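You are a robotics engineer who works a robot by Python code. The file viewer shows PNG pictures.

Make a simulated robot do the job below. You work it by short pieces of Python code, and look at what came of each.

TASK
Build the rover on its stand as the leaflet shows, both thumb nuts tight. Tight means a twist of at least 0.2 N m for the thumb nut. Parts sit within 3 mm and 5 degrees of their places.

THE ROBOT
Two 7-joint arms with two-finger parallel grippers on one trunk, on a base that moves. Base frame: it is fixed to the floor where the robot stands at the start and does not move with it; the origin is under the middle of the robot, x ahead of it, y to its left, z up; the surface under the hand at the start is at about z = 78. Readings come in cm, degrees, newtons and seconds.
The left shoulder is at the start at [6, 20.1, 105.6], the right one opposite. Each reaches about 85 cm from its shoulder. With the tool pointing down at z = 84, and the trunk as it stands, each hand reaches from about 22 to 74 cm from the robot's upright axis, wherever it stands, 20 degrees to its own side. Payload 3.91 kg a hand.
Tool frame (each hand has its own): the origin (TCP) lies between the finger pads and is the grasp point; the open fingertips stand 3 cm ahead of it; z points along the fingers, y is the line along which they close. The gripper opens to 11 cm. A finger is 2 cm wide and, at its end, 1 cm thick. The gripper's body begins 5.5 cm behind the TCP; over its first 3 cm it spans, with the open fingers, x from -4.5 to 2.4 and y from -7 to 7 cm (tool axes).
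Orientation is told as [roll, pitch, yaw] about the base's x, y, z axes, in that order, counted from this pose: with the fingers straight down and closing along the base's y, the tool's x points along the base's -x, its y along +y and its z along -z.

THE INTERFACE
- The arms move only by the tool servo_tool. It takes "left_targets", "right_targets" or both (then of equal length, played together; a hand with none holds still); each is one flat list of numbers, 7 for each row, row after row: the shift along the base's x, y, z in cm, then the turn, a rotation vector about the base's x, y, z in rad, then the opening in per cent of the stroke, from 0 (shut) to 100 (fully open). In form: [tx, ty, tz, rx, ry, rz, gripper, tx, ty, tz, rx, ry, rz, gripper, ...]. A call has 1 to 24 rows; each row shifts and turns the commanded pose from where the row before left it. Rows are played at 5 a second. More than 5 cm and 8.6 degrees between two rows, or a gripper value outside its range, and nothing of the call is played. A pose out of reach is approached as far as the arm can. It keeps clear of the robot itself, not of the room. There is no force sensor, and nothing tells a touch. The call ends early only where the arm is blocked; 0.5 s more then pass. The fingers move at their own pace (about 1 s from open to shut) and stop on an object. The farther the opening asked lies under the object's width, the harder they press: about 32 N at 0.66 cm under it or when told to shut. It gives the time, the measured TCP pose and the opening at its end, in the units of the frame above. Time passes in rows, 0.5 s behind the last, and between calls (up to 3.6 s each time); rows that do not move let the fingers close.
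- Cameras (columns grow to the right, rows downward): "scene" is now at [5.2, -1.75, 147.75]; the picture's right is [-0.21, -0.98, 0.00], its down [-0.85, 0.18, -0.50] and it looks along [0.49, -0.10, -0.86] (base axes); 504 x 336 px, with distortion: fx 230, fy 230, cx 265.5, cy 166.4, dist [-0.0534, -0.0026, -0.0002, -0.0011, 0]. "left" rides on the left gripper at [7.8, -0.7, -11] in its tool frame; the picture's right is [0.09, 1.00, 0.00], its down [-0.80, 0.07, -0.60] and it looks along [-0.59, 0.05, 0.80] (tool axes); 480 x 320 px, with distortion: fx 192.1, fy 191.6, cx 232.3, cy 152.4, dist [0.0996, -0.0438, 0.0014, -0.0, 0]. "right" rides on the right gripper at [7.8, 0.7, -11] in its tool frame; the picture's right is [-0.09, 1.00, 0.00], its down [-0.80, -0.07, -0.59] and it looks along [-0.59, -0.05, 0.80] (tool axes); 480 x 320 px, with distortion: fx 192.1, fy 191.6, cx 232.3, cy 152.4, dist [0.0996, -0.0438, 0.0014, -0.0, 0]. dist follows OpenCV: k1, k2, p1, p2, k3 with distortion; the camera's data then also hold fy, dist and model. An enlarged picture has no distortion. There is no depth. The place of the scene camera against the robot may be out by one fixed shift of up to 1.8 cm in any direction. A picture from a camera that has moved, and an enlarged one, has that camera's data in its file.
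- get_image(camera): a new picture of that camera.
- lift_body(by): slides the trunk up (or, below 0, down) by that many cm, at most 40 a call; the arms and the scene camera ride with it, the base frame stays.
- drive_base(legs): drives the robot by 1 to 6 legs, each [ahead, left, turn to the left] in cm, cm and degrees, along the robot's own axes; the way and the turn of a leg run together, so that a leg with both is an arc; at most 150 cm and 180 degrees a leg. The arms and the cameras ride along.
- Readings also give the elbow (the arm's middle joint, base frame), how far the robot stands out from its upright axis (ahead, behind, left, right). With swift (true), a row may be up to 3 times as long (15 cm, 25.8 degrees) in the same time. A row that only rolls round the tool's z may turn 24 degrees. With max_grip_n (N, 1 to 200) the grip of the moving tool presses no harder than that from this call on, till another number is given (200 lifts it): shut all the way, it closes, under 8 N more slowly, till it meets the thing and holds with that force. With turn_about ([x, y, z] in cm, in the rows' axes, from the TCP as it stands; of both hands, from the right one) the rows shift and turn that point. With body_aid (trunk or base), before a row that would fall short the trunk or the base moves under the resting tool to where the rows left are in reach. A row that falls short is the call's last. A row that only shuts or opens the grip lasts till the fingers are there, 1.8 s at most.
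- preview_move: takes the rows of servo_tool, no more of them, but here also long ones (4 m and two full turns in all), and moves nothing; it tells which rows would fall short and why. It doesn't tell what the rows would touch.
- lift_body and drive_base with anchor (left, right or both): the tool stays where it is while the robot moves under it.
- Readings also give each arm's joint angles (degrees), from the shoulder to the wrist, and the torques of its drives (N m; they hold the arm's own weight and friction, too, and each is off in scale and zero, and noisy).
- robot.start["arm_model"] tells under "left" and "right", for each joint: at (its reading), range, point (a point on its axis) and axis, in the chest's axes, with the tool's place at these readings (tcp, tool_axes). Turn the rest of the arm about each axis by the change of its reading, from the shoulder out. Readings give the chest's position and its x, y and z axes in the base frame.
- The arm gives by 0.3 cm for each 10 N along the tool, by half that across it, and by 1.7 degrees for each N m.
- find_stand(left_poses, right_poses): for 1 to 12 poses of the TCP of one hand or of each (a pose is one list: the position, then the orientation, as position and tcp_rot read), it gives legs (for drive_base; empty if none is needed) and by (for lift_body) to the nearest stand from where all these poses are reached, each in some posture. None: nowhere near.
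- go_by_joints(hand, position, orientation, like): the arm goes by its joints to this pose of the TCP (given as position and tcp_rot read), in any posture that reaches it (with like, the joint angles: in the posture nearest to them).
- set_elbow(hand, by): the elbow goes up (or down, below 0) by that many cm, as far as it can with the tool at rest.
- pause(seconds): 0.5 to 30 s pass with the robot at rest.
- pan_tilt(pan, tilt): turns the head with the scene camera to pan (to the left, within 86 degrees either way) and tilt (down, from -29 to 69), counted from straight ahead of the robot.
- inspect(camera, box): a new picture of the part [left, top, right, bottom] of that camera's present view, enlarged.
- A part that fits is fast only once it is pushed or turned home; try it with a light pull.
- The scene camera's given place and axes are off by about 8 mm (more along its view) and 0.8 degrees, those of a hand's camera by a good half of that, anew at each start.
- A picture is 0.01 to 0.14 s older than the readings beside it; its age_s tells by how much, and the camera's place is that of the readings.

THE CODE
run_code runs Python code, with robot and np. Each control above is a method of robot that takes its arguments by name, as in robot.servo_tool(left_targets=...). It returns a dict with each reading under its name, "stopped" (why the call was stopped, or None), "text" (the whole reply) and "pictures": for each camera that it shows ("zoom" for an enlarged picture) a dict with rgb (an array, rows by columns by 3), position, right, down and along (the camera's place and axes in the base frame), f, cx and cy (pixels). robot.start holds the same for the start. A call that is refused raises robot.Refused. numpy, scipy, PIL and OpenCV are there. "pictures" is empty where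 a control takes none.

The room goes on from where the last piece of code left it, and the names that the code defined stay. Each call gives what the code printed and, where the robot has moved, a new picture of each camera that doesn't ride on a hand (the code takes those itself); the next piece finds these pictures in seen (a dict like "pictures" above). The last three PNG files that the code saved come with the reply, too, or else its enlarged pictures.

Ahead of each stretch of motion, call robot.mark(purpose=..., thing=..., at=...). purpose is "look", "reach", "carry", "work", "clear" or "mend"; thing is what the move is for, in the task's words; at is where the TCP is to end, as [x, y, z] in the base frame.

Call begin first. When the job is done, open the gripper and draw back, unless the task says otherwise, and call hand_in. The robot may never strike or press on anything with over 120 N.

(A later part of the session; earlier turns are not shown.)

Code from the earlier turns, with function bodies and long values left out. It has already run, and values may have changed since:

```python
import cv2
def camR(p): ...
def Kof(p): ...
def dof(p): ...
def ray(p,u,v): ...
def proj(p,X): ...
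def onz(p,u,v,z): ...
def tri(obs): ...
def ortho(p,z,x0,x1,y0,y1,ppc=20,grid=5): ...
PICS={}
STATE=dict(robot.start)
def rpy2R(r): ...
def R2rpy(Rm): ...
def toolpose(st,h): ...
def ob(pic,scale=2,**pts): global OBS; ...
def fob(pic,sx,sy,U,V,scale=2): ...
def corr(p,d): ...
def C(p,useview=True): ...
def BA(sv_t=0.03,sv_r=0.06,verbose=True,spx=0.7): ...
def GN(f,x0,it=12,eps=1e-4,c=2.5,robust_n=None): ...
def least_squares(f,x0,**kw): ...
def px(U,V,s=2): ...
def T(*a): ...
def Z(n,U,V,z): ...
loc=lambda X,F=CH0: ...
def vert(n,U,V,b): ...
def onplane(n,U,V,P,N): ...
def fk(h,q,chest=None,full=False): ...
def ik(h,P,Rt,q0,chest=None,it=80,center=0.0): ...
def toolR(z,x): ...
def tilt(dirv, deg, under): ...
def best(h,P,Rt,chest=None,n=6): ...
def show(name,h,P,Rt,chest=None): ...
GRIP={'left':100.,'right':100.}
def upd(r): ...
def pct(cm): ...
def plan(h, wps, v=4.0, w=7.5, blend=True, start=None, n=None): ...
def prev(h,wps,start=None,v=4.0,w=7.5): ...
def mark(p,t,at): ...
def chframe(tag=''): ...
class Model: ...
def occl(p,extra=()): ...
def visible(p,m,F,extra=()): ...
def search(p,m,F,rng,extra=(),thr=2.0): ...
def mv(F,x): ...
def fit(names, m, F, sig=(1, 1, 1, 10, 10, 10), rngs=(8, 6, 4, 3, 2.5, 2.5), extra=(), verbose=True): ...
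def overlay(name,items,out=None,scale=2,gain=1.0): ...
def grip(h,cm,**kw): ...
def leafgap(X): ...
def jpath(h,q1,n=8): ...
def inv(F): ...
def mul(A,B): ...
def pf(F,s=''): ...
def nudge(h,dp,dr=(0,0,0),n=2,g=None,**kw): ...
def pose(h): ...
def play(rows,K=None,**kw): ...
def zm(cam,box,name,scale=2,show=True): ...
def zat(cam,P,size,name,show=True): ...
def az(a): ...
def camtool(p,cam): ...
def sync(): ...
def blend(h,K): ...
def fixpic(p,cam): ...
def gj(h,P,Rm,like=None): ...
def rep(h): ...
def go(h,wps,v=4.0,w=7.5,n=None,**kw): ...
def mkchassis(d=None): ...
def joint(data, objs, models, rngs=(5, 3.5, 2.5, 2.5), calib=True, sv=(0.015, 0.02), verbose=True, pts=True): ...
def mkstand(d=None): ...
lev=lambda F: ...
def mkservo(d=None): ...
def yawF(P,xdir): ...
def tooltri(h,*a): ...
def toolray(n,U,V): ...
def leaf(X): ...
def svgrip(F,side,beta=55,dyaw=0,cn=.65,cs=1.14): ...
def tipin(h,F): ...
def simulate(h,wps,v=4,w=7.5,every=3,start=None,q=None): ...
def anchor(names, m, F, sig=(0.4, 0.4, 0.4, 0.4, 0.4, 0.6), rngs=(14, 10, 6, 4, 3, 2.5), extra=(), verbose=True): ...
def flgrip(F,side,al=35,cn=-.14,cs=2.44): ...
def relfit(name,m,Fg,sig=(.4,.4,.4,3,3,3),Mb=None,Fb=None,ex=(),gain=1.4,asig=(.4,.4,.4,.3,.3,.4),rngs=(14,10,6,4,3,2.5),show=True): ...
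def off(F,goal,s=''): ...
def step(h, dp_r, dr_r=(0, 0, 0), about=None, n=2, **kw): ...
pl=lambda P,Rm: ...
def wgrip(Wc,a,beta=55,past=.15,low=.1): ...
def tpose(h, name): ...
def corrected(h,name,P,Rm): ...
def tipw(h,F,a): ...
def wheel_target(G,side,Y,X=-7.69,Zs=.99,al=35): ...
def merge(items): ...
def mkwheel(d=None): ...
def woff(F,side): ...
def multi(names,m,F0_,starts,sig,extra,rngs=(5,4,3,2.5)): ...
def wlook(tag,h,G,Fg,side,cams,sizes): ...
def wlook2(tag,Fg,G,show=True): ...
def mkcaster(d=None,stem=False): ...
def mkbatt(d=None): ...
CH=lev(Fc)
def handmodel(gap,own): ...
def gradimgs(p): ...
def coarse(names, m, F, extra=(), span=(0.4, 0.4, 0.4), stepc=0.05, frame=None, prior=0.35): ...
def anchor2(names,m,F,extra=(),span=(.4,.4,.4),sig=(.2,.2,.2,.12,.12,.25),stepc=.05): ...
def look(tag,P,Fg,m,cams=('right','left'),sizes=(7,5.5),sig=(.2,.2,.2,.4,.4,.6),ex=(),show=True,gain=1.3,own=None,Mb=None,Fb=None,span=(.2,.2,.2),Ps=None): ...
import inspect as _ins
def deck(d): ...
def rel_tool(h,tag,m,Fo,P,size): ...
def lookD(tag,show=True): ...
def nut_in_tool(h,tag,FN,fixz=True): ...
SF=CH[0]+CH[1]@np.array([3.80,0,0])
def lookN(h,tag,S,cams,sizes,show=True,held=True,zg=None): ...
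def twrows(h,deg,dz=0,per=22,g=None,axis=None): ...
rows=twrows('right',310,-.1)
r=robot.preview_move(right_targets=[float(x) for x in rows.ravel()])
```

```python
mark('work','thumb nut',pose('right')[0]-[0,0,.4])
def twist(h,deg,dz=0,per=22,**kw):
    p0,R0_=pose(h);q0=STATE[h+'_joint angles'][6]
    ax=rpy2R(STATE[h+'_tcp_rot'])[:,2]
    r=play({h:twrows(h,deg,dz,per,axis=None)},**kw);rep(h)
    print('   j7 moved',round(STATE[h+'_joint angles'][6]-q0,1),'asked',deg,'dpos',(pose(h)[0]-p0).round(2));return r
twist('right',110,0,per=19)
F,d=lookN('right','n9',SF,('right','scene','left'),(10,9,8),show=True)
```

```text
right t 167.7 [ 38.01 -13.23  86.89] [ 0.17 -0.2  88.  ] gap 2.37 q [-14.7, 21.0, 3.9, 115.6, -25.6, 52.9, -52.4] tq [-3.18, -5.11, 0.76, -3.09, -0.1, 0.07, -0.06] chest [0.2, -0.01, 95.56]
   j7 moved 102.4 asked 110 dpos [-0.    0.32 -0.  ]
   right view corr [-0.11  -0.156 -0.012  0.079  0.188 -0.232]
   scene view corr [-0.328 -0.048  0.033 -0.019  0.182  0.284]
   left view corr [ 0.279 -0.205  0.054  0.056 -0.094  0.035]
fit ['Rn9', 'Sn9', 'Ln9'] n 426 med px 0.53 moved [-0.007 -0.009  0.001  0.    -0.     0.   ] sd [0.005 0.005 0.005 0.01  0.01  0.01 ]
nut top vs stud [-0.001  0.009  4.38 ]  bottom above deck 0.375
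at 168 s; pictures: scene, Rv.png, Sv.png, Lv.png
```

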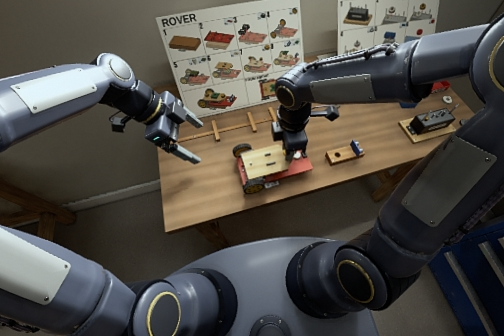

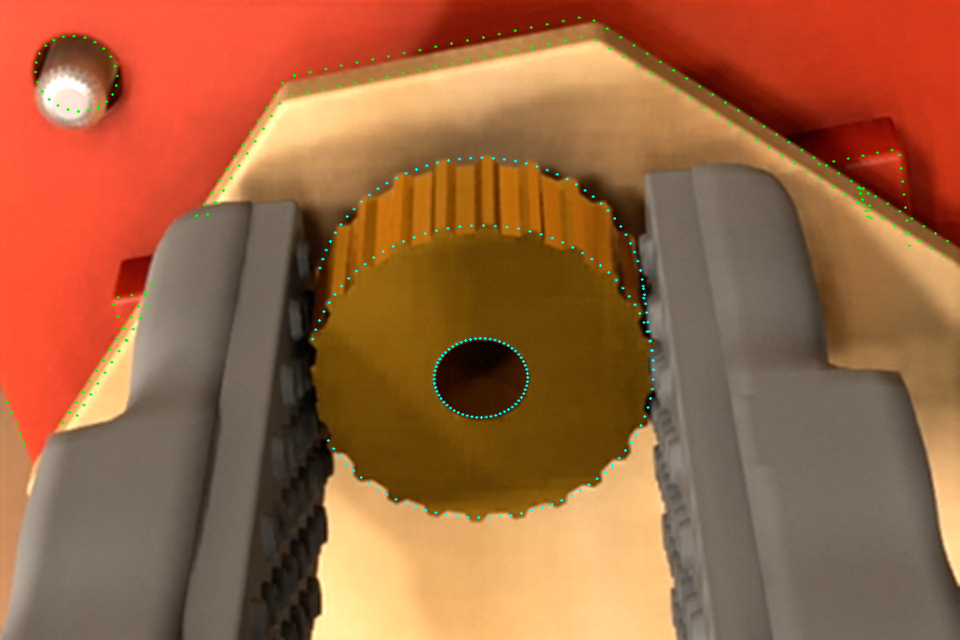

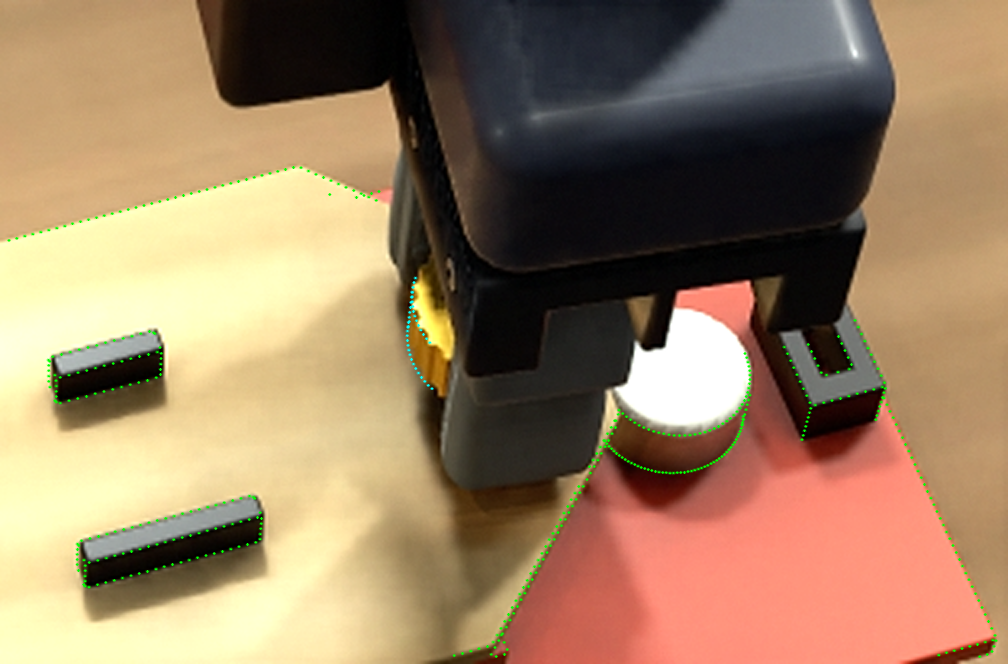

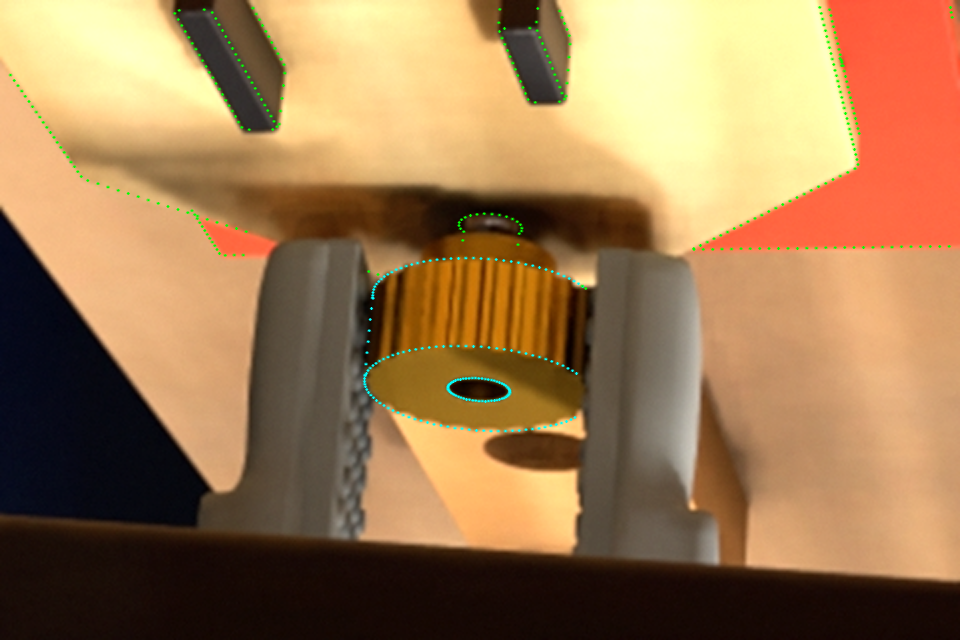

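```python
cl=C('Lv');dirc=cl['position']-F[0];dirc[2]=0;dirc/=np.linalg.norm(dirc)
rc=np.linalg.norm(onplane('Lv',557,262,F[0],dirc)[:2]-F[0][:2]),np.linalg.norm(onplane('Lv',424,258,F[0],dirc)[:2]-F[0][:2]);print('collar r',rc)
print('collar bottom',vert('Lv',487,233,F[0]+dirc*np.mean(rc))-F[0])
twist('right',205,-0.02,per=21)
F,d=lookN('right','n10',SF,('right','scene','left'),(10,9,8),show=True)
print(STATE["right joints allow a turn about the tool's z of"])
```

```text
collar r (np.float64(0.7388878508790708), np.float64(0.7058246119738488))
collar bottom [ 0.052  0.722 -1.512]
right t 170.2 [ 38.1  -13.44  86.85] [   0.08   -0.52 -117.07] gap 2.37 q [-51.1, 26.3, -40.3, 115.6, -4.4, 48.8, 133.2] tq [-3.51, -4.31, 0.68, -4.18, 0.24, -0.36, 0.03] chest [0.19, -0.02, 95.62]
   j7 moved 185.6 asked 205 dpos [ 0.09 -0.21 -0.03]
   right view corr [-0.076 -0.072  0.184 -0.081  0.238 -0.249]
   scene view corr [-0.154 -0.054  0.037 -0.019  0.129  0.197]
   left view corr [ 0.215 -0.143  0.148  0.073 -0.011 -0.   ]
fit ['Rn10', 'Sn10', 'Ln10'] n 378 med px 0.54 moved [ 0.009  0.006  0.015  0.001 -0.     0.   ] sd [0.006 0.01  0.007 0.01  0.01  0.01 ]
nut top vs stud [-0.02  -0.015  4.316]  bottom above deck 0.311
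[100.0, -360.0]
at 170 s; pictures: scene, Rv.png, Sv.png, Lv.png
```

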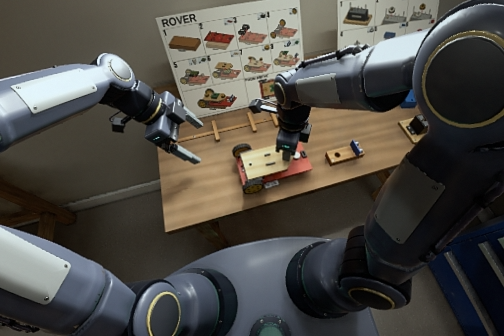

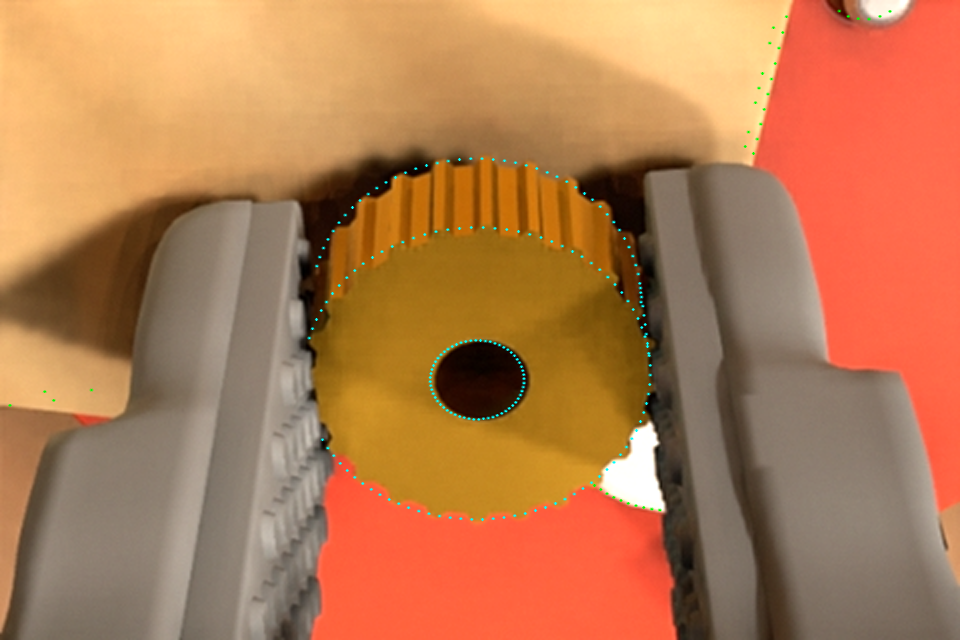

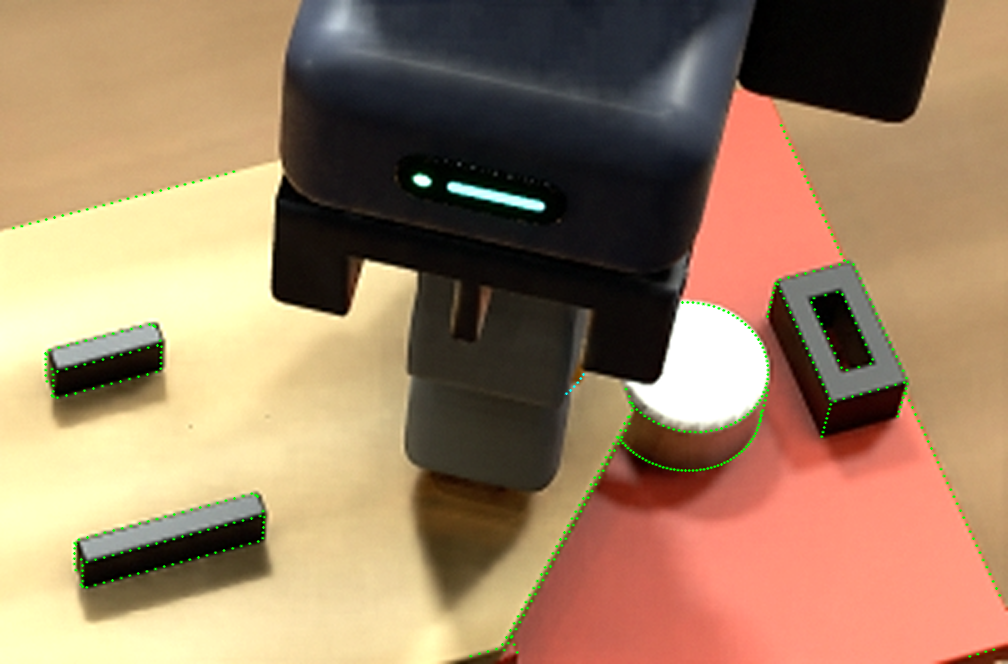

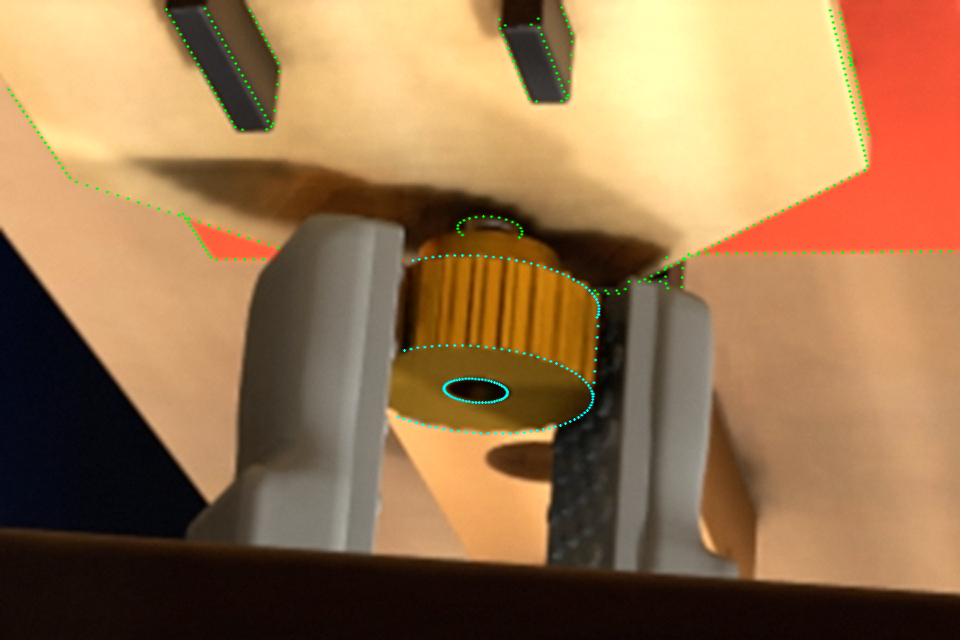

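```python
def rewind(h,deg,unload=0.0,gap=3.5):
    rows=[]
    if unload: rows.append(np.r_[0,0,unload,0,0,0,GRIP[h]])
    rows.append(np.r_[np.zeros(6),pct(gap)])
    rows=np.vstack([np.array(rows),twrows(h,-deg,0,23,g=pct(gap))])
    play({h:rows});rep(h)
def centre(h,tag,S,zg,cams,sizes=(10,9,8),show=False):
    F,d=lookN(h,tag,S,cams,sizes,show=show,held=False,zg=zg)
    Tl=tpose(h,h[0].upper()+tag);g=Tl[1].T@(F[0]-Tl[0]);print('nut in tool',g.round(3),'tool off in rover axes',(CH[1].T@(Tl[0]-S)).round(3));return F,d,g
rewind('right',315,unload=.2)
F,d,g=centre('right','n11',SF,4.31,('right','scene','left'),show=True)
```

```text
right t 174.2 [ 38.04 -13.39  86.65] [   0.3    -0.3  -162.27] gap 3.51 q [0.2, 22.5, 22.1, 115.6, -33.4, 56.3, -154.8] tq [-4.74, -6.61, 3.68, -4.13, 0.0, 0.01, 0.0] chest [0.22, 0.02, 95.63]
   right view corr [ 0.117 -0.005  0.03   0.012  0.103  0.238]
   scene view corr [-0.162 -0.058  0.038 -0.019  0.124  0.188]
   left view corr [ 0.212 -0.164  0.137  0.042  0.016  0.022]
fit ['Rn11', 'Sn11', 'Ln11'] n 493 med px 0.46 moved [ 0.002 -0.005 -0.011  0.    -0.     0.   ] sd [0.004 0.005 0.006 0.01  0.01  0.01 ]
nut top vs stud [-0.005 -0.008  4.329]  bottom above deck 0.324
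nut in tool [ 0.033 -0.108  1.562] tool off in rover axes [ 0.092 -0.012  5.892]
at 174 s; pictures: scene, Rv.png, Sv.png, Lv.png
```

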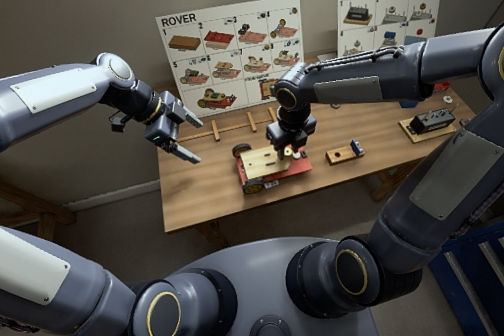

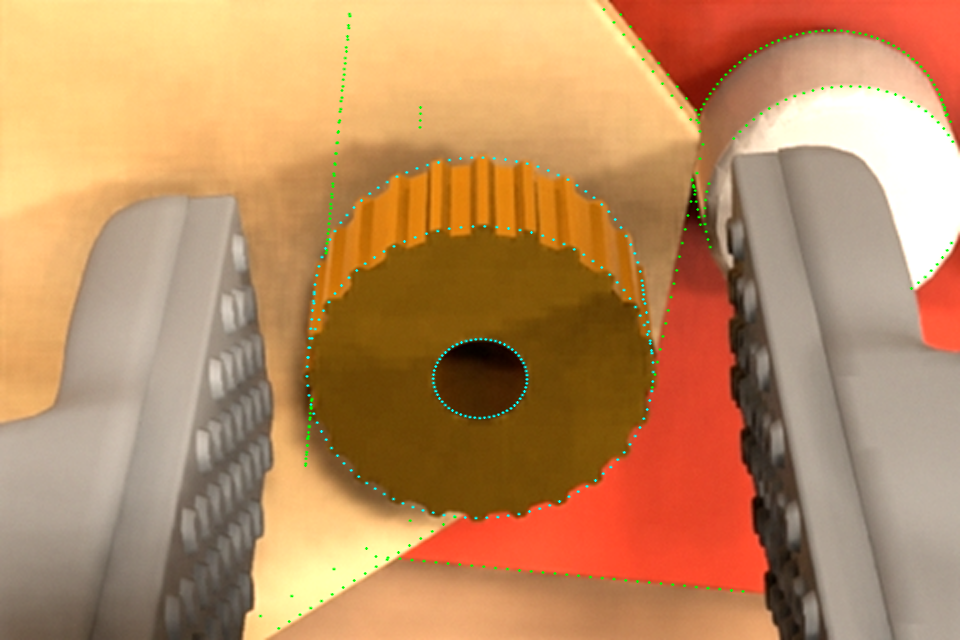

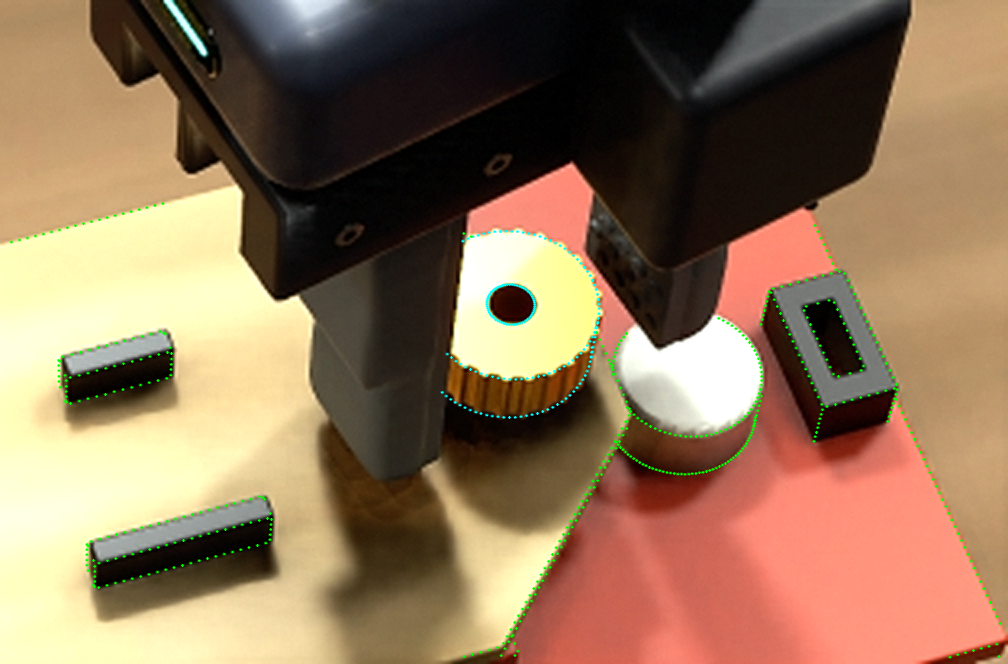

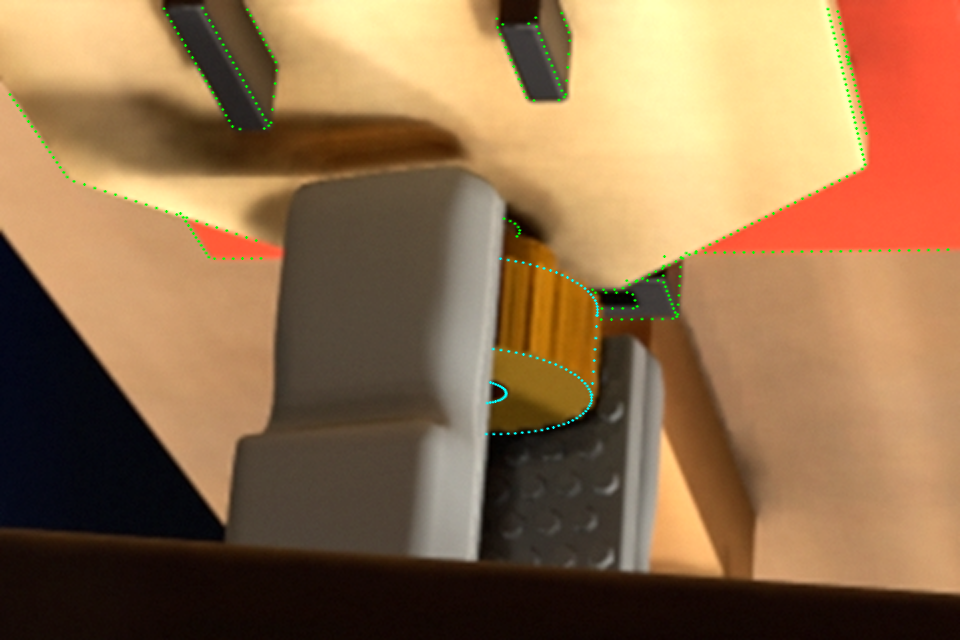

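```python
dpw=CH[1]@np.array([-.05,0,0])
play({'right':np.array([np.r_[dpw,0,0,0,pct(3.1)],np.r_[np.zeros(6),0]])});rep('right')
twist('right',335,-0.09,per=23)
F,d,g=centre('right','n12',SF,4.23,('right','scene','left'),show=True)
```

```text
right t 175.0 [ 38.   -13.34  86.69] [   0.27   -0.41 -162.33] gap 2.36 q [0.1, 22.5, 22.1, 115.5, -33.2, 56.5, -154.8] tq [-3.89, -6.94, 3.64, -4.53, -0.03, 0.02, -0.05] chest [0.22, 0.03, 95.63]
right t 178.6 [ 38.06 -13.41  86.76] [   0.04   -0.21 -137.09] gap 2.36 q [-55.0, 27.9, -45.7, 115.7, -0.2, 48.4, 149.2] tq [-4.25, -4.2, 0.05, -4.7, 0.17, -0.16, -0.07] chest [0.12, 0.0, 95.5]
   j7 moved 304.0 asked 335 dpos [ 0.06 -0.06  0.07]
   right view corr [-0.154 -0.052  0.18  -0.026  0.693 -0.624]
   scene view corr [-0.02  -0.038  0.026 -0.018  0.001 -0.041]
   left view corr [ 0.058 -0.153  0.139  0.071  0.233 -0.105]
fit ['Rn12', 'Sn12', 'Ln12'] n 422 med px 0.53 moved [-0.007  0.046  0.01   0.    -0.     0.   ] sd [0.005 0.006 0.006 0.01  0.01  0.01 ]
nut top vs stud [-0.016 -0.013  4.23 ]  bottom above deck 0.225
nut in tool [ 0.053 -0.016  1.628] tool off in rover axes [ 0.02  -0.043  5.859]
at 179 s; pictures: scene, Rv.png, Sv.png, Lv.png
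```

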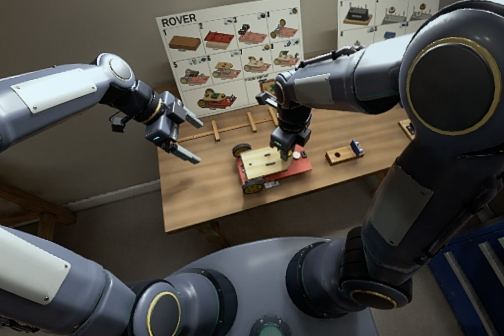

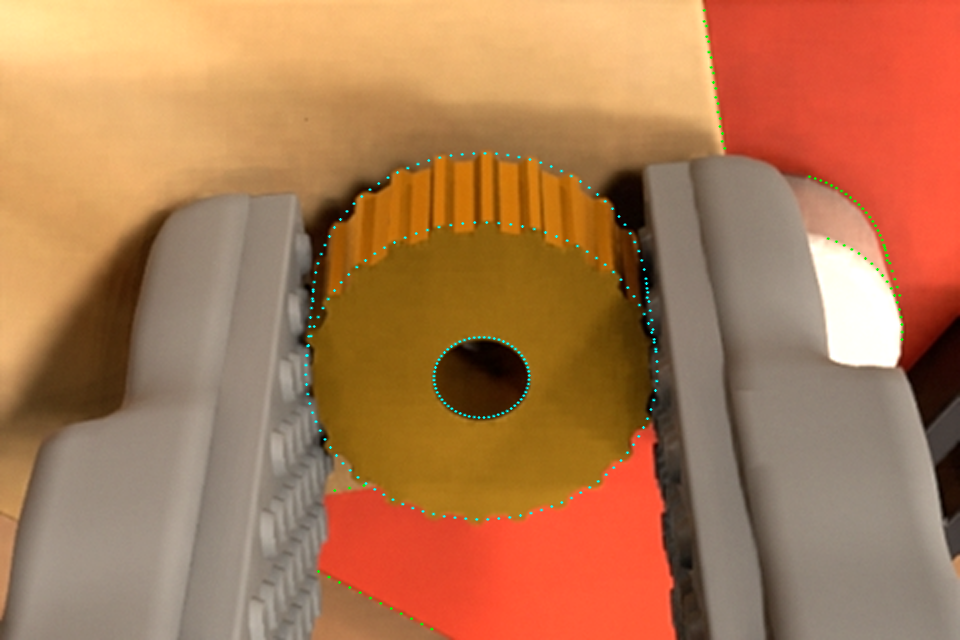

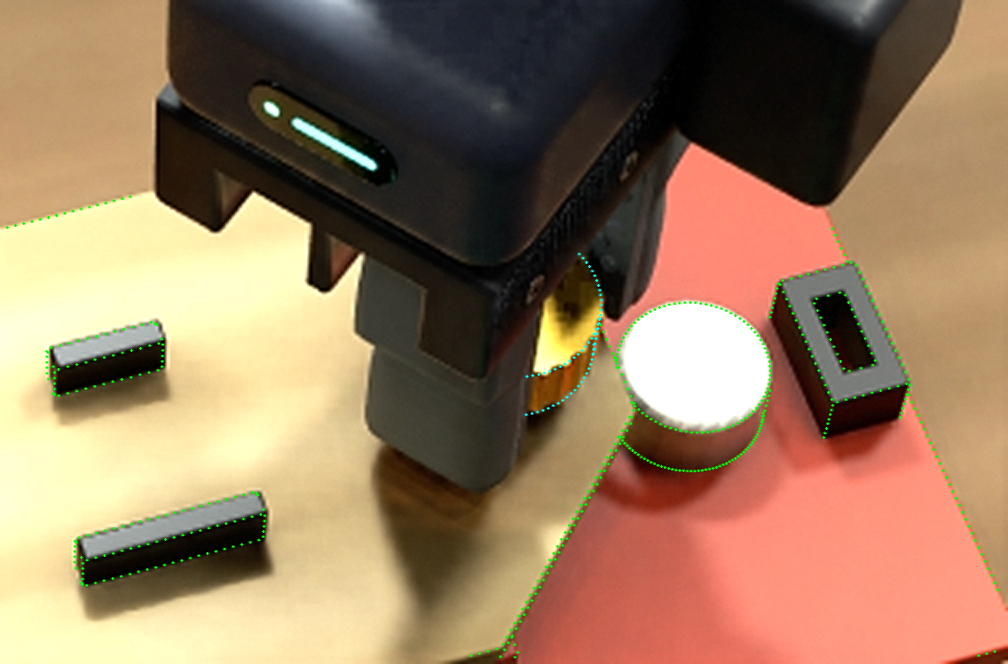

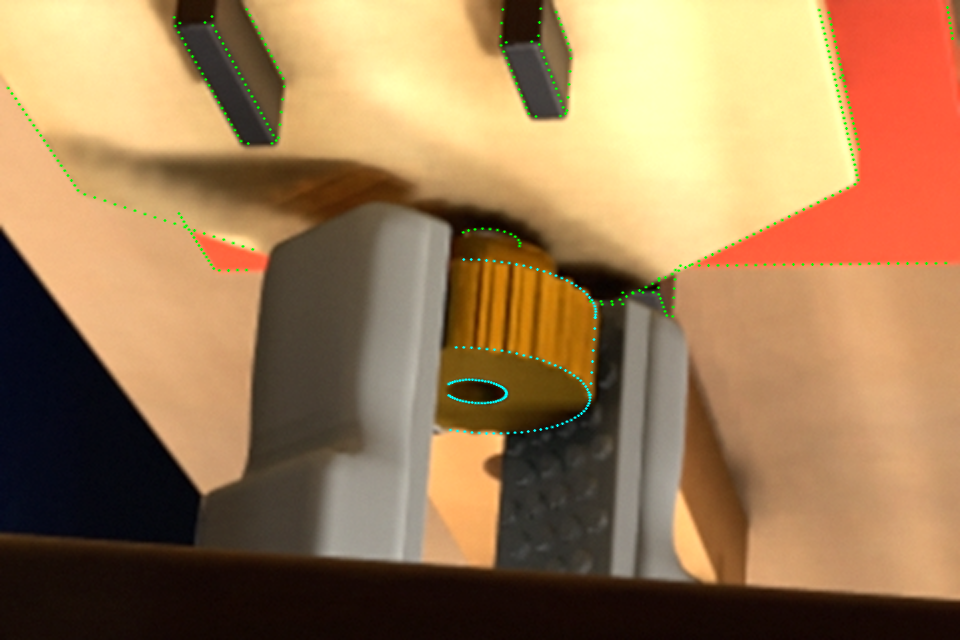

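```python
rewind('right',335,unload=.1)
F,d,g=centre('right','n13',SF,4.23,('right','scene','left'))
if np.abs(g[:2]).max()<.2:
    Tl=pose('right');dpw=Tl[1]@np.array([g[0],g[1],0])*.5
    play({'right':np.array([np.r_[dpw,0,0,0,pct(3.1)],np.r_[np.zeros(6),0]])});rep('right')
    twist('right',335,-0.09,per=23)
    F,d,g=centre('right','n14',SF,4.13,('right','scene','left'),show=True)
```

```text
right t 183.0 [ 37.99 -13.46  86.62] [   0.38   -0.25 -161.93] gap 3.56 q [2.2, 22.9, 24.6, 115.9, -34.6, 56.5, -154.0] tq [-4.51, -7.28, 3.56, -4.23, 0.06, 0.01, 0.0] chest [0.14, -0.02, 95.5]
   right view corr [-0.051  0.016  0.051  0.113  0.28  -0.069]
   scene view corr [-0.015 -0.043  0.03  -0.017 -0.009 -0.057]
   left view corr [ 0.04  -0.175  0.123  0.048  0.281 -0.082]
fit ['Rn13', 'Sn13', 'Ln13'] n 493 med px 0.46 moved [-0.006  0.01  -0.015  0.    -0.     0.   ] sd [0.004 0.005 0.006 0.01  0.01  0.01 ]
nut top vs stud [-0.021 -0.015  4.245]  bottom above deck 0.24
nut in tool [ 0.085 -0.055  1.598] tool off in rover axes [ 0.035 -0.085  5.844]
right t 183.9 [ 38.11 -13.4   86.8 ] [   0.22   -0.42 -162.43] gap 2.34 q [2.1, 23.0, 24.4, 115.6, -34.4, 56.7, -153.7] tq [-4.03, -6.65, 3.69, -4.14, 0.05, -0.01, -0.03] chest [0.13, -0.02, 95.5]
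right t 187.5 [ 38.04 -13.32  86.7 ] [   0.1    -0.11 -137.36] gap 2.34 q [-55.1, 27.9, -45.7, 115.9, -0.3, 48.2, 149.7] tq [-3.57, -4.28, 1.03, -4.7, 0.23, -0.07, -0.13] chest [0.12, -0.01, 95.45]
   j7 moved 303.4 asked 335 dpos [-0.07  0.08 -0.1 ]
   right view corr [-0.086 -0.069  0.192 -0.048  0.685 -0.423]
   scene view corr [ 0.069 -0.035  0.022 -0.017 -0.072 -0.176]
   left view corr [-0.038 -0.178  0.112  0.045  0.385 -0.122]
fit ['Rn14', 'Sn14', 'Ln14'] n 388 med px 0.47 moved [-0.008  0.008  0.012  0.    -0.     0.   ] sd [0.006 0.007 0.006 0.01  0.01  0.01 ]
nut top vs stud [-0.019 -0.018  4.132]  bottom above deck 0.127
nut in tool [ 0.011 -0.017  1.657] tool off in rover axes [-0.011 -0.019  5.789]
at 188 s; pictures: scene, Rv.png, Sv.png, Lv.png
```

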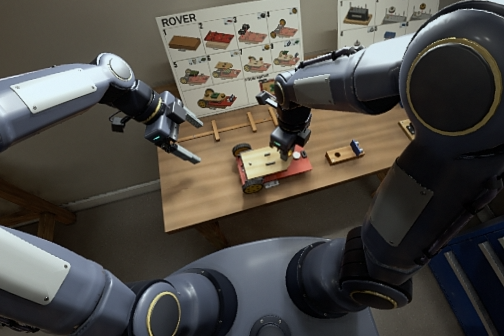

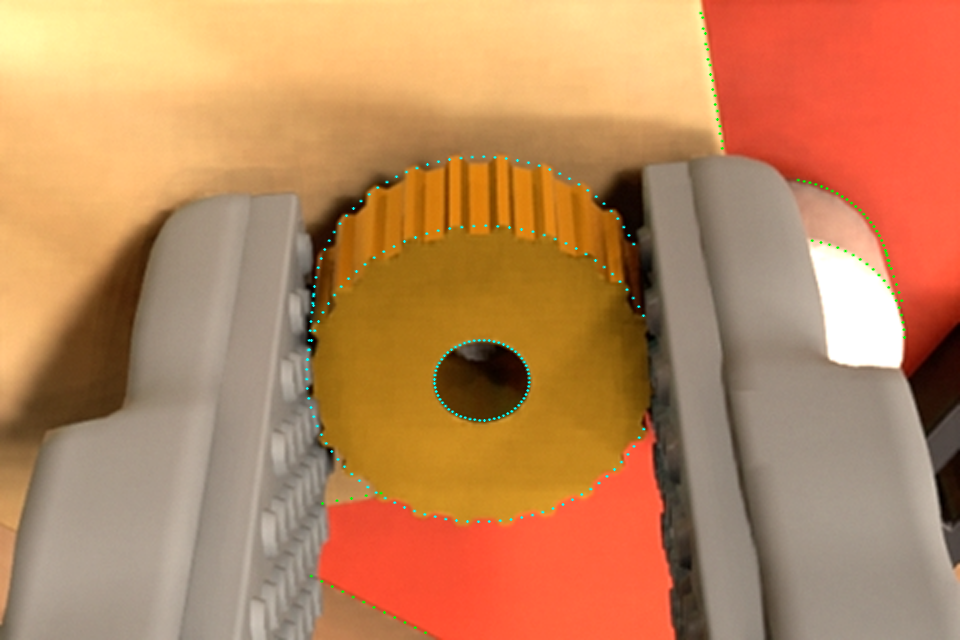

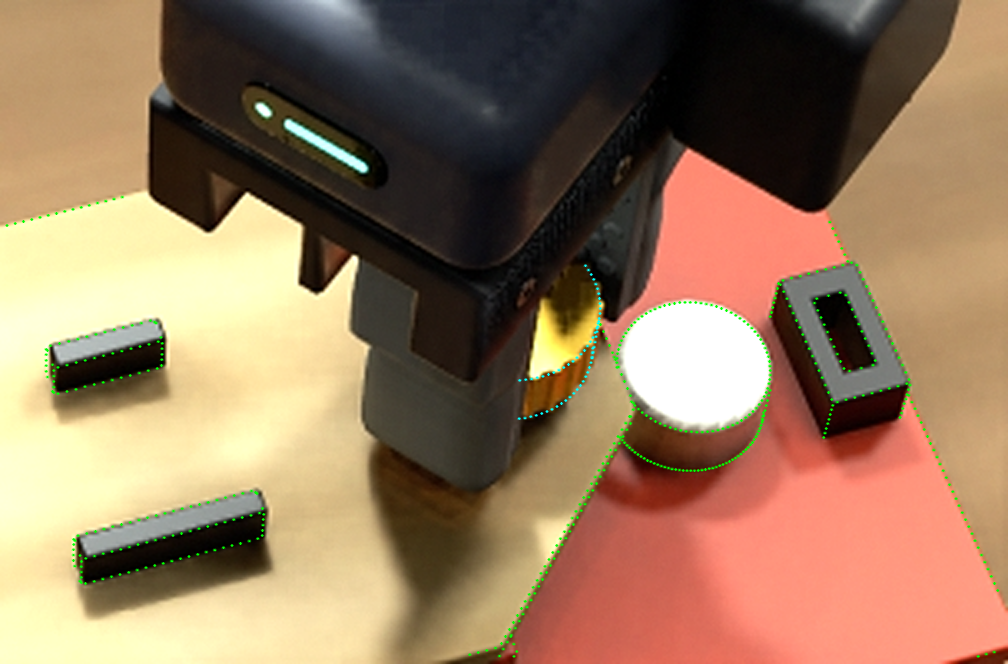

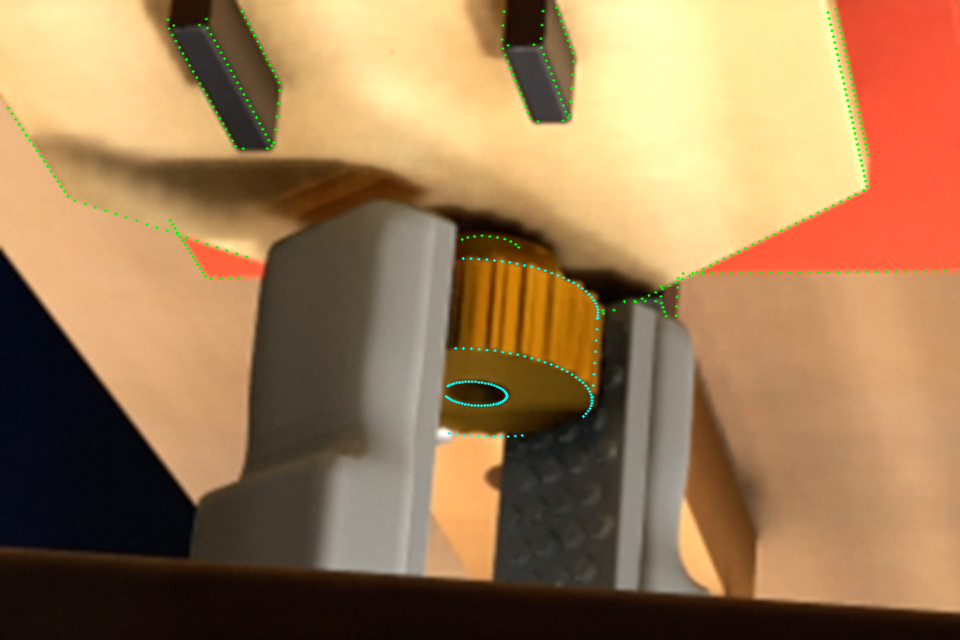

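```python
rewind('right',335,unload=.1)
F,d,g=centre('right','n15',SF,4.13,('right','scene','left'))
if np.abs(g[:2]).max()<.2:
    Tl=pose('right');dpw=Tl[1]@np.array([g[0],g[1],0])*.4
    play({'right':np.array([np.r_[dpw,0,0,0,pct(3.1)],np.r_[np.zeros(6),0]])},max_grip_n=20);rep('right')
    zat('right',F[0]-[0,0,.5],2.5,'Rt0')
    twist('right',335,-0.09,per=21)
    F,d,g=centre('right','n16',SF,4.04,('right','scene','left'))
    zat('right',F[0]-[0,0,.5],2.5,'Rt1');zat('left',F[0]-[0,0,1],2.5,'Lt1')
```

```text
right t 191.9 [ 38.03 -13.44  86.55] [   0.16   -0.27 -162.12] gap 3.51 q [2.2, 22.9, 24.5, 115.8, -34.6, 56.4, -153.9] tq [-4.23, -6.78, 3.8, -4.09, 0.01, -0.08, -0.02] chest [0.14, -0.02, 95.45]
   right view corr [-0.053  0.005  0.002  0.15   0.398  0.035]
   scene view corr [ 0.072 -0.035  0.011 -0.014 -0.073 -0.183]
   left view corr [-0.047 -0.19   0.121  0.025  0.397 -0.114]
fit ['Rn15', 'Sn15', 'Ln15'] n 491 med px 0.46 moved [-0.002  0.006 -0.015  0.    -0.     0.   ] sd [0.004 0.005 0.006 0.01  0.01  0.01 ]
nut top vs stud [-0.016 -0.011  4.145]  bottom above deck 0.14
nut in tool [ 0.006 -0.076  1.652] tool off in rover axes [0.044 0.001 5.798]
right t 193.1 [ 38.1  -13.38  86.74] [   0.3    -0.35 -162.18] gap 2.39 q [2.0, 22.9, 24.5, 115.6, -34.3, 56.8, -153.9] tq [-4.44, -6.94, 4.43, -4.25, 0.14, -0.07, -0.08] chest [0.14, -0.03, 95.45]
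right t 196.9 [ 38.21 -13.38  86.64] [   0.1    -0.09 -137.53] gap 2.35 q [-54.3, 27.8, -44.8, 115.8, -0.7, 48.1, 150.0] tq [-4.2, -3.88, 0.57, -4.25, 0.27, -0.26, -0.08] chest [0.11, 0.0, 95.52]
   j7 moved 303.9 asked 335 dpos [ 0.11  0.   -0.1 ]
   right view corr [-0.259  0.026  0.18  -0.016  0.76  -0.681]
   scene view corr [ 0.022 -0.03   0.017 -0.017 -0.029 -0.1  ]
   left view corr [-0.004 -0.185  0.129  0.03   0.309 -0.083]
fit ['Rn16', 'Sn16', 'Ln16'] n 383 med px 0.48 moved [-0.009  0.009  0.013  0.    -0.     0.   ] sd [0.006 0.007 0.007 0.01  0.01  0.01 ]
nut top vs stud [-0.02  -0.018  4.043]  bottom above deck 0.038
nut in tool [-0.027 -0.016  1.743] tool off in rover axes [-0.034  0.01   5.786]
at 197 s; pictures: scene, Rt0.png, Rt1.png, Lt1.png
```

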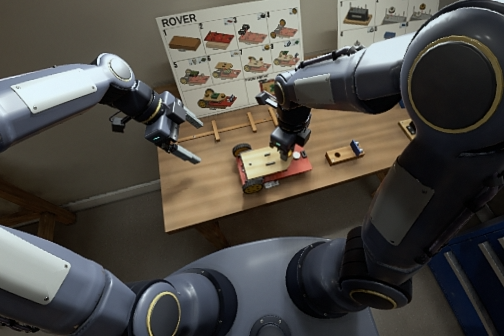

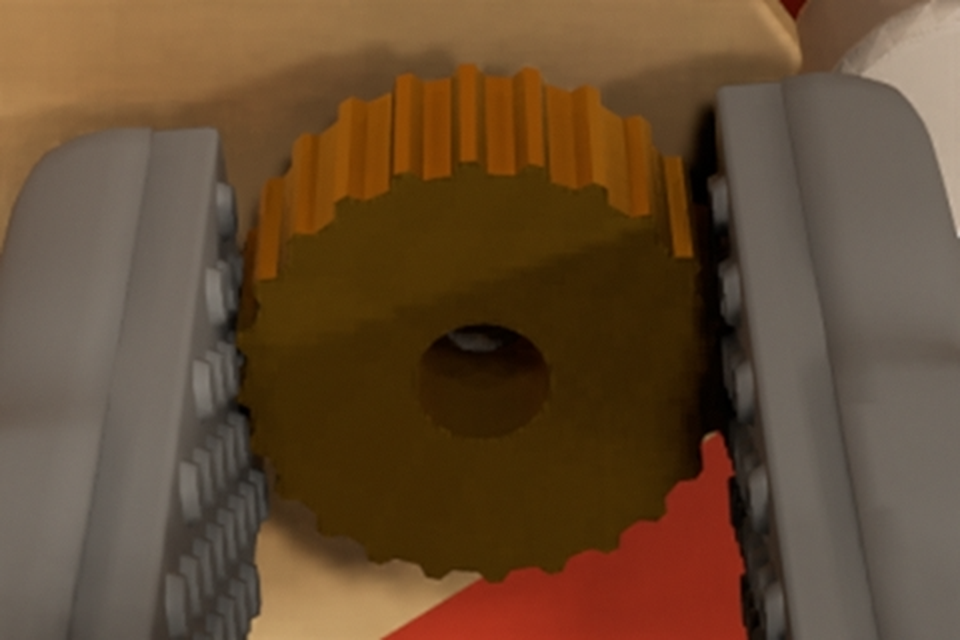

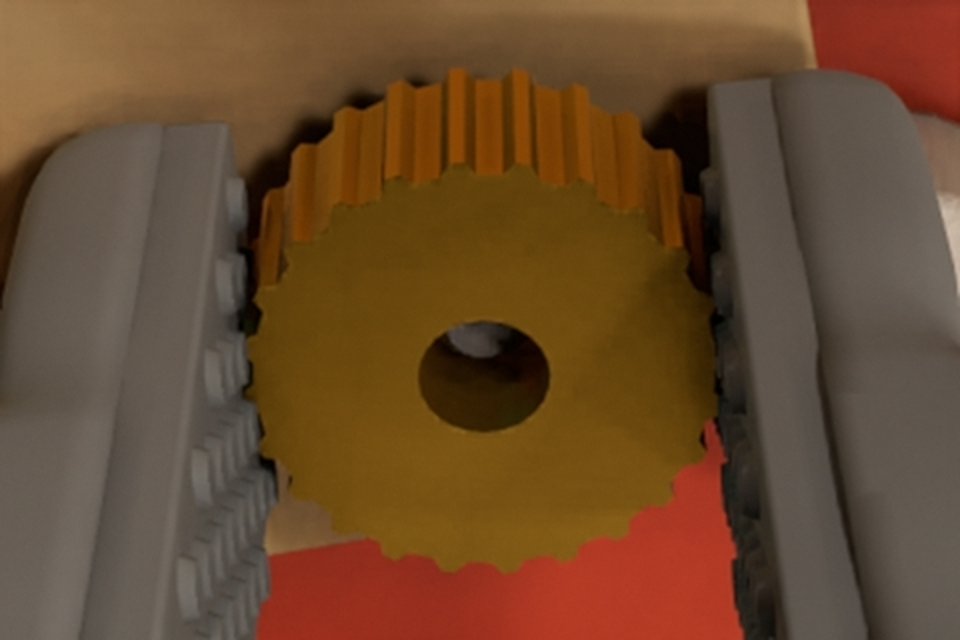

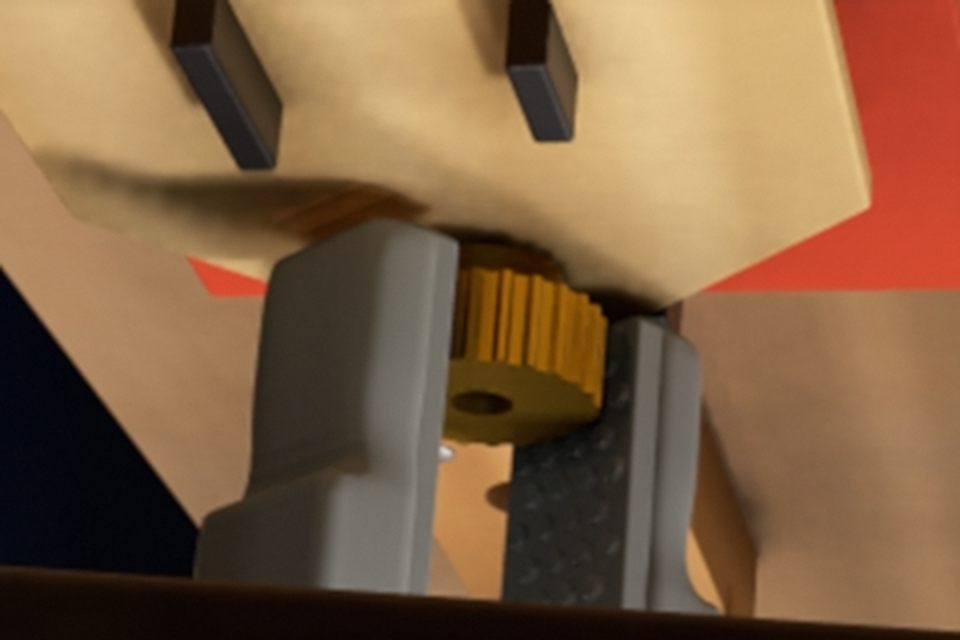

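```python
def teeth(h,Fn,name='Tt'):
    # phase of the 24 knurls against the hand and against the rover, from the hand camera
    zat(h,Fn[0]-[0,0,.5],2.5,name,show=False);q=C(name);im=PICS[name]['rgb'].astype(np.float32).sum(2)
    Tl=tpose(h,name);xd=Tl[1][:,0];a0=np.arctan2(xd[1],xd[0]);a=np.radians(np.arange(-52.5,52.5,.25))
    P=Fn[0]+np.stack([1.225*np.cos(a+a0),1.225*np.sin(a+a0),0*a-.0],1)
    acc=0
    for dz in(-.98,-1.0,-1.02):
        uv=proj(q,P+[0,0,dz]).astype(np.float32);acc=acc+cv2.remap(im,uv[:,0][None],uv[:,1][None],cv2.INTER_LINEAR)[0]
    acc=acc-acc.mean();z=(acc*np.exp(1j*24*a)*np.hanning(len(a))).sum()
    ph=np.degrees(np.angle(z))/24
    print('   knurl phase vs hand %.1f, vs rover %.1f (mod 15), strength %.0f'%(ph%15,(ph+np.degrees(a0))%15,abs(z)/len(a)));return ph
def tq7(h,n=6):
    v=[]
    for i in range(n):
        r=robot.get_image(camera=h);v.append(r.get(h+'_joint torques',[np.nan]*7)[6])
    return np.round(v,2)
print(tq7('right'))
rewind('right',300,unload=.1)
F,d,g=centre('right','n17',SF,4.04,('right','scene','left'));print('free',tq7('right'))
if np.abs(g[:2]).max()<.2:
    Tl=pose('right');dpw=Tl[1]@np.array([g[0],g[1],0])*.4
    play({'right':np.array([np.r_[dpw,0,0,0,pct(3.1)],np.r_[np.zeros(6),0],np.r_[np.zeros(6),0]])});rep('right')
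    F,d,g=centre('right','n18',SF,4.04,('right','scene','left'));teeth('right',F)
    twist('right',80,-0.02,per=16)
    F,d,g=centre('right','n19',SF,4.02,('right','scene','left'));teeth('right',F);print(tq7('right'))
    zat('right',F[0]-[0,0,.5],2.5,'Rt1');zat('left',F[0]-[0,0,1],2.5,'Lt1')
```

```text
[nan nan nan nan nan nan]
right t 200.8 [ 38.05 -13.37  86.61] [  0.31  -0.26 162.97] gap 3.46 q [-4.1, 22.1, 16.9, 115.6, -31.2, 55.2, -121.9] tq [-3.67, -7.13, 3.67, -4.21, -0.06, -0.05, -0.02] chest [0.14, -0.01, 95.49]
   right view corr [ 0.157 -0.014  0.03  -0.018 -0.326  0.418]
   scene view corr [ 0.03  -0.023  0.007 -0.014 -0.03  -0.102]
   left view corr [-0.016 -0.183  0.131  0.032  0.312 -0.069]
fit ['Rn17', 'Sn17', 'Ln17'] n 458 med px 0.44 moved [-0.001 -0.019 -0.019 -0.    -0.     0.   ] sd [0.005 0.004 0.007 0.01  0.01  0.01 ]
nut top vs stud [ 0.009 -0.013  4.051]  bottom above deck 0.046
nut in tool [ 0.049 -0.01   1.802] tool off in rover axes [-0.007 -0.05   5.853]
free [nan nan nan nan nan nan]
right t 202.0 [ 38.1  -13.39  86.59] [  0.34  -0.42 162.8 ] gap 2.37 q [-4.0, 22.3, 16.9, 115.5, -31.1, 55.3, -121.8] tq [-4.05, -6.78, 3.9, -5.08, 0.02, -0.04, -0.11] chest [0.14, -0.02, 95.49]
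   right view corr [ 0.074  0.028  0.144 -0.005  0.051 -0.119]
   scene view corr [-0.095  0.013 -0.002 -0.015  0.051  0.054]
   left view corr [ 0.054 -0.182  0.117  0.042  0.148 -0.013]
fit ['Rn18', 'Sn18', 'Ln18'] n 410 med px 0.44 moved [ 0.    -0.024 -0.016 -0.    -0.     0.   ] sd [0.005 0.005 0.008 0.01  0.01  0.01 ]
nut top vs stud [ 0.014 -0.012  4.054]  bottom above deck 0.049
nut in tool [ 0.094 -0.01   1.713] tool off in rover axes [-0.016 -0.087  5.767]
   knurl phase vs hand 8.3, vs rover 6.2 (mod 15), strength 3
right t 203.6 [ 38.1  -13.31  86.68] [ 0.34 -0.29 82.63] gap 2.37 q [-15.6, 21.3, 2.7, 115.7, -25.2, 52.4, -47.4] tq [-4.5, -6.83, 2.58, -4.64, 0.07, -0.16, 0.02] chest [0.14, -0.01, 95.49]
   j7 moved 74.4 asked 80 dpos [-0.01  0.08  0.08]
   right view corr [-0.079 -0.111  0.039  0.118  0.373 -0.515]
   scene view corr [ 0.04  -0.017  0.016 -0.016 -0.091 -0.205]
   left view corr [-0.059 -0.188  0.037  0.064  0.388 -0.162]
fit ['Rn19', 'Sn19', 'Ln19'] n 447 med px 0.47 moved [ 0.018 -0.002 -0.027  0.     0.     0.   ] sd [0.005 0.006 0.005 0.01  0.01  0.01 ]
nut top vs stud [-0.006  0.008  4.023]  bottom above deck 0.018
nut in tool [ 0.042 -0.017  1.809] tool off in rover axes [-0.043  0.009  5.832]
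   knurl phase vs hand 1.6, vs rover 9.8 (mod 15), strength 16
[nan nan nan nan nan nan]
at 204 s; pictures: scene, Rt1.png, Lt1.png
```

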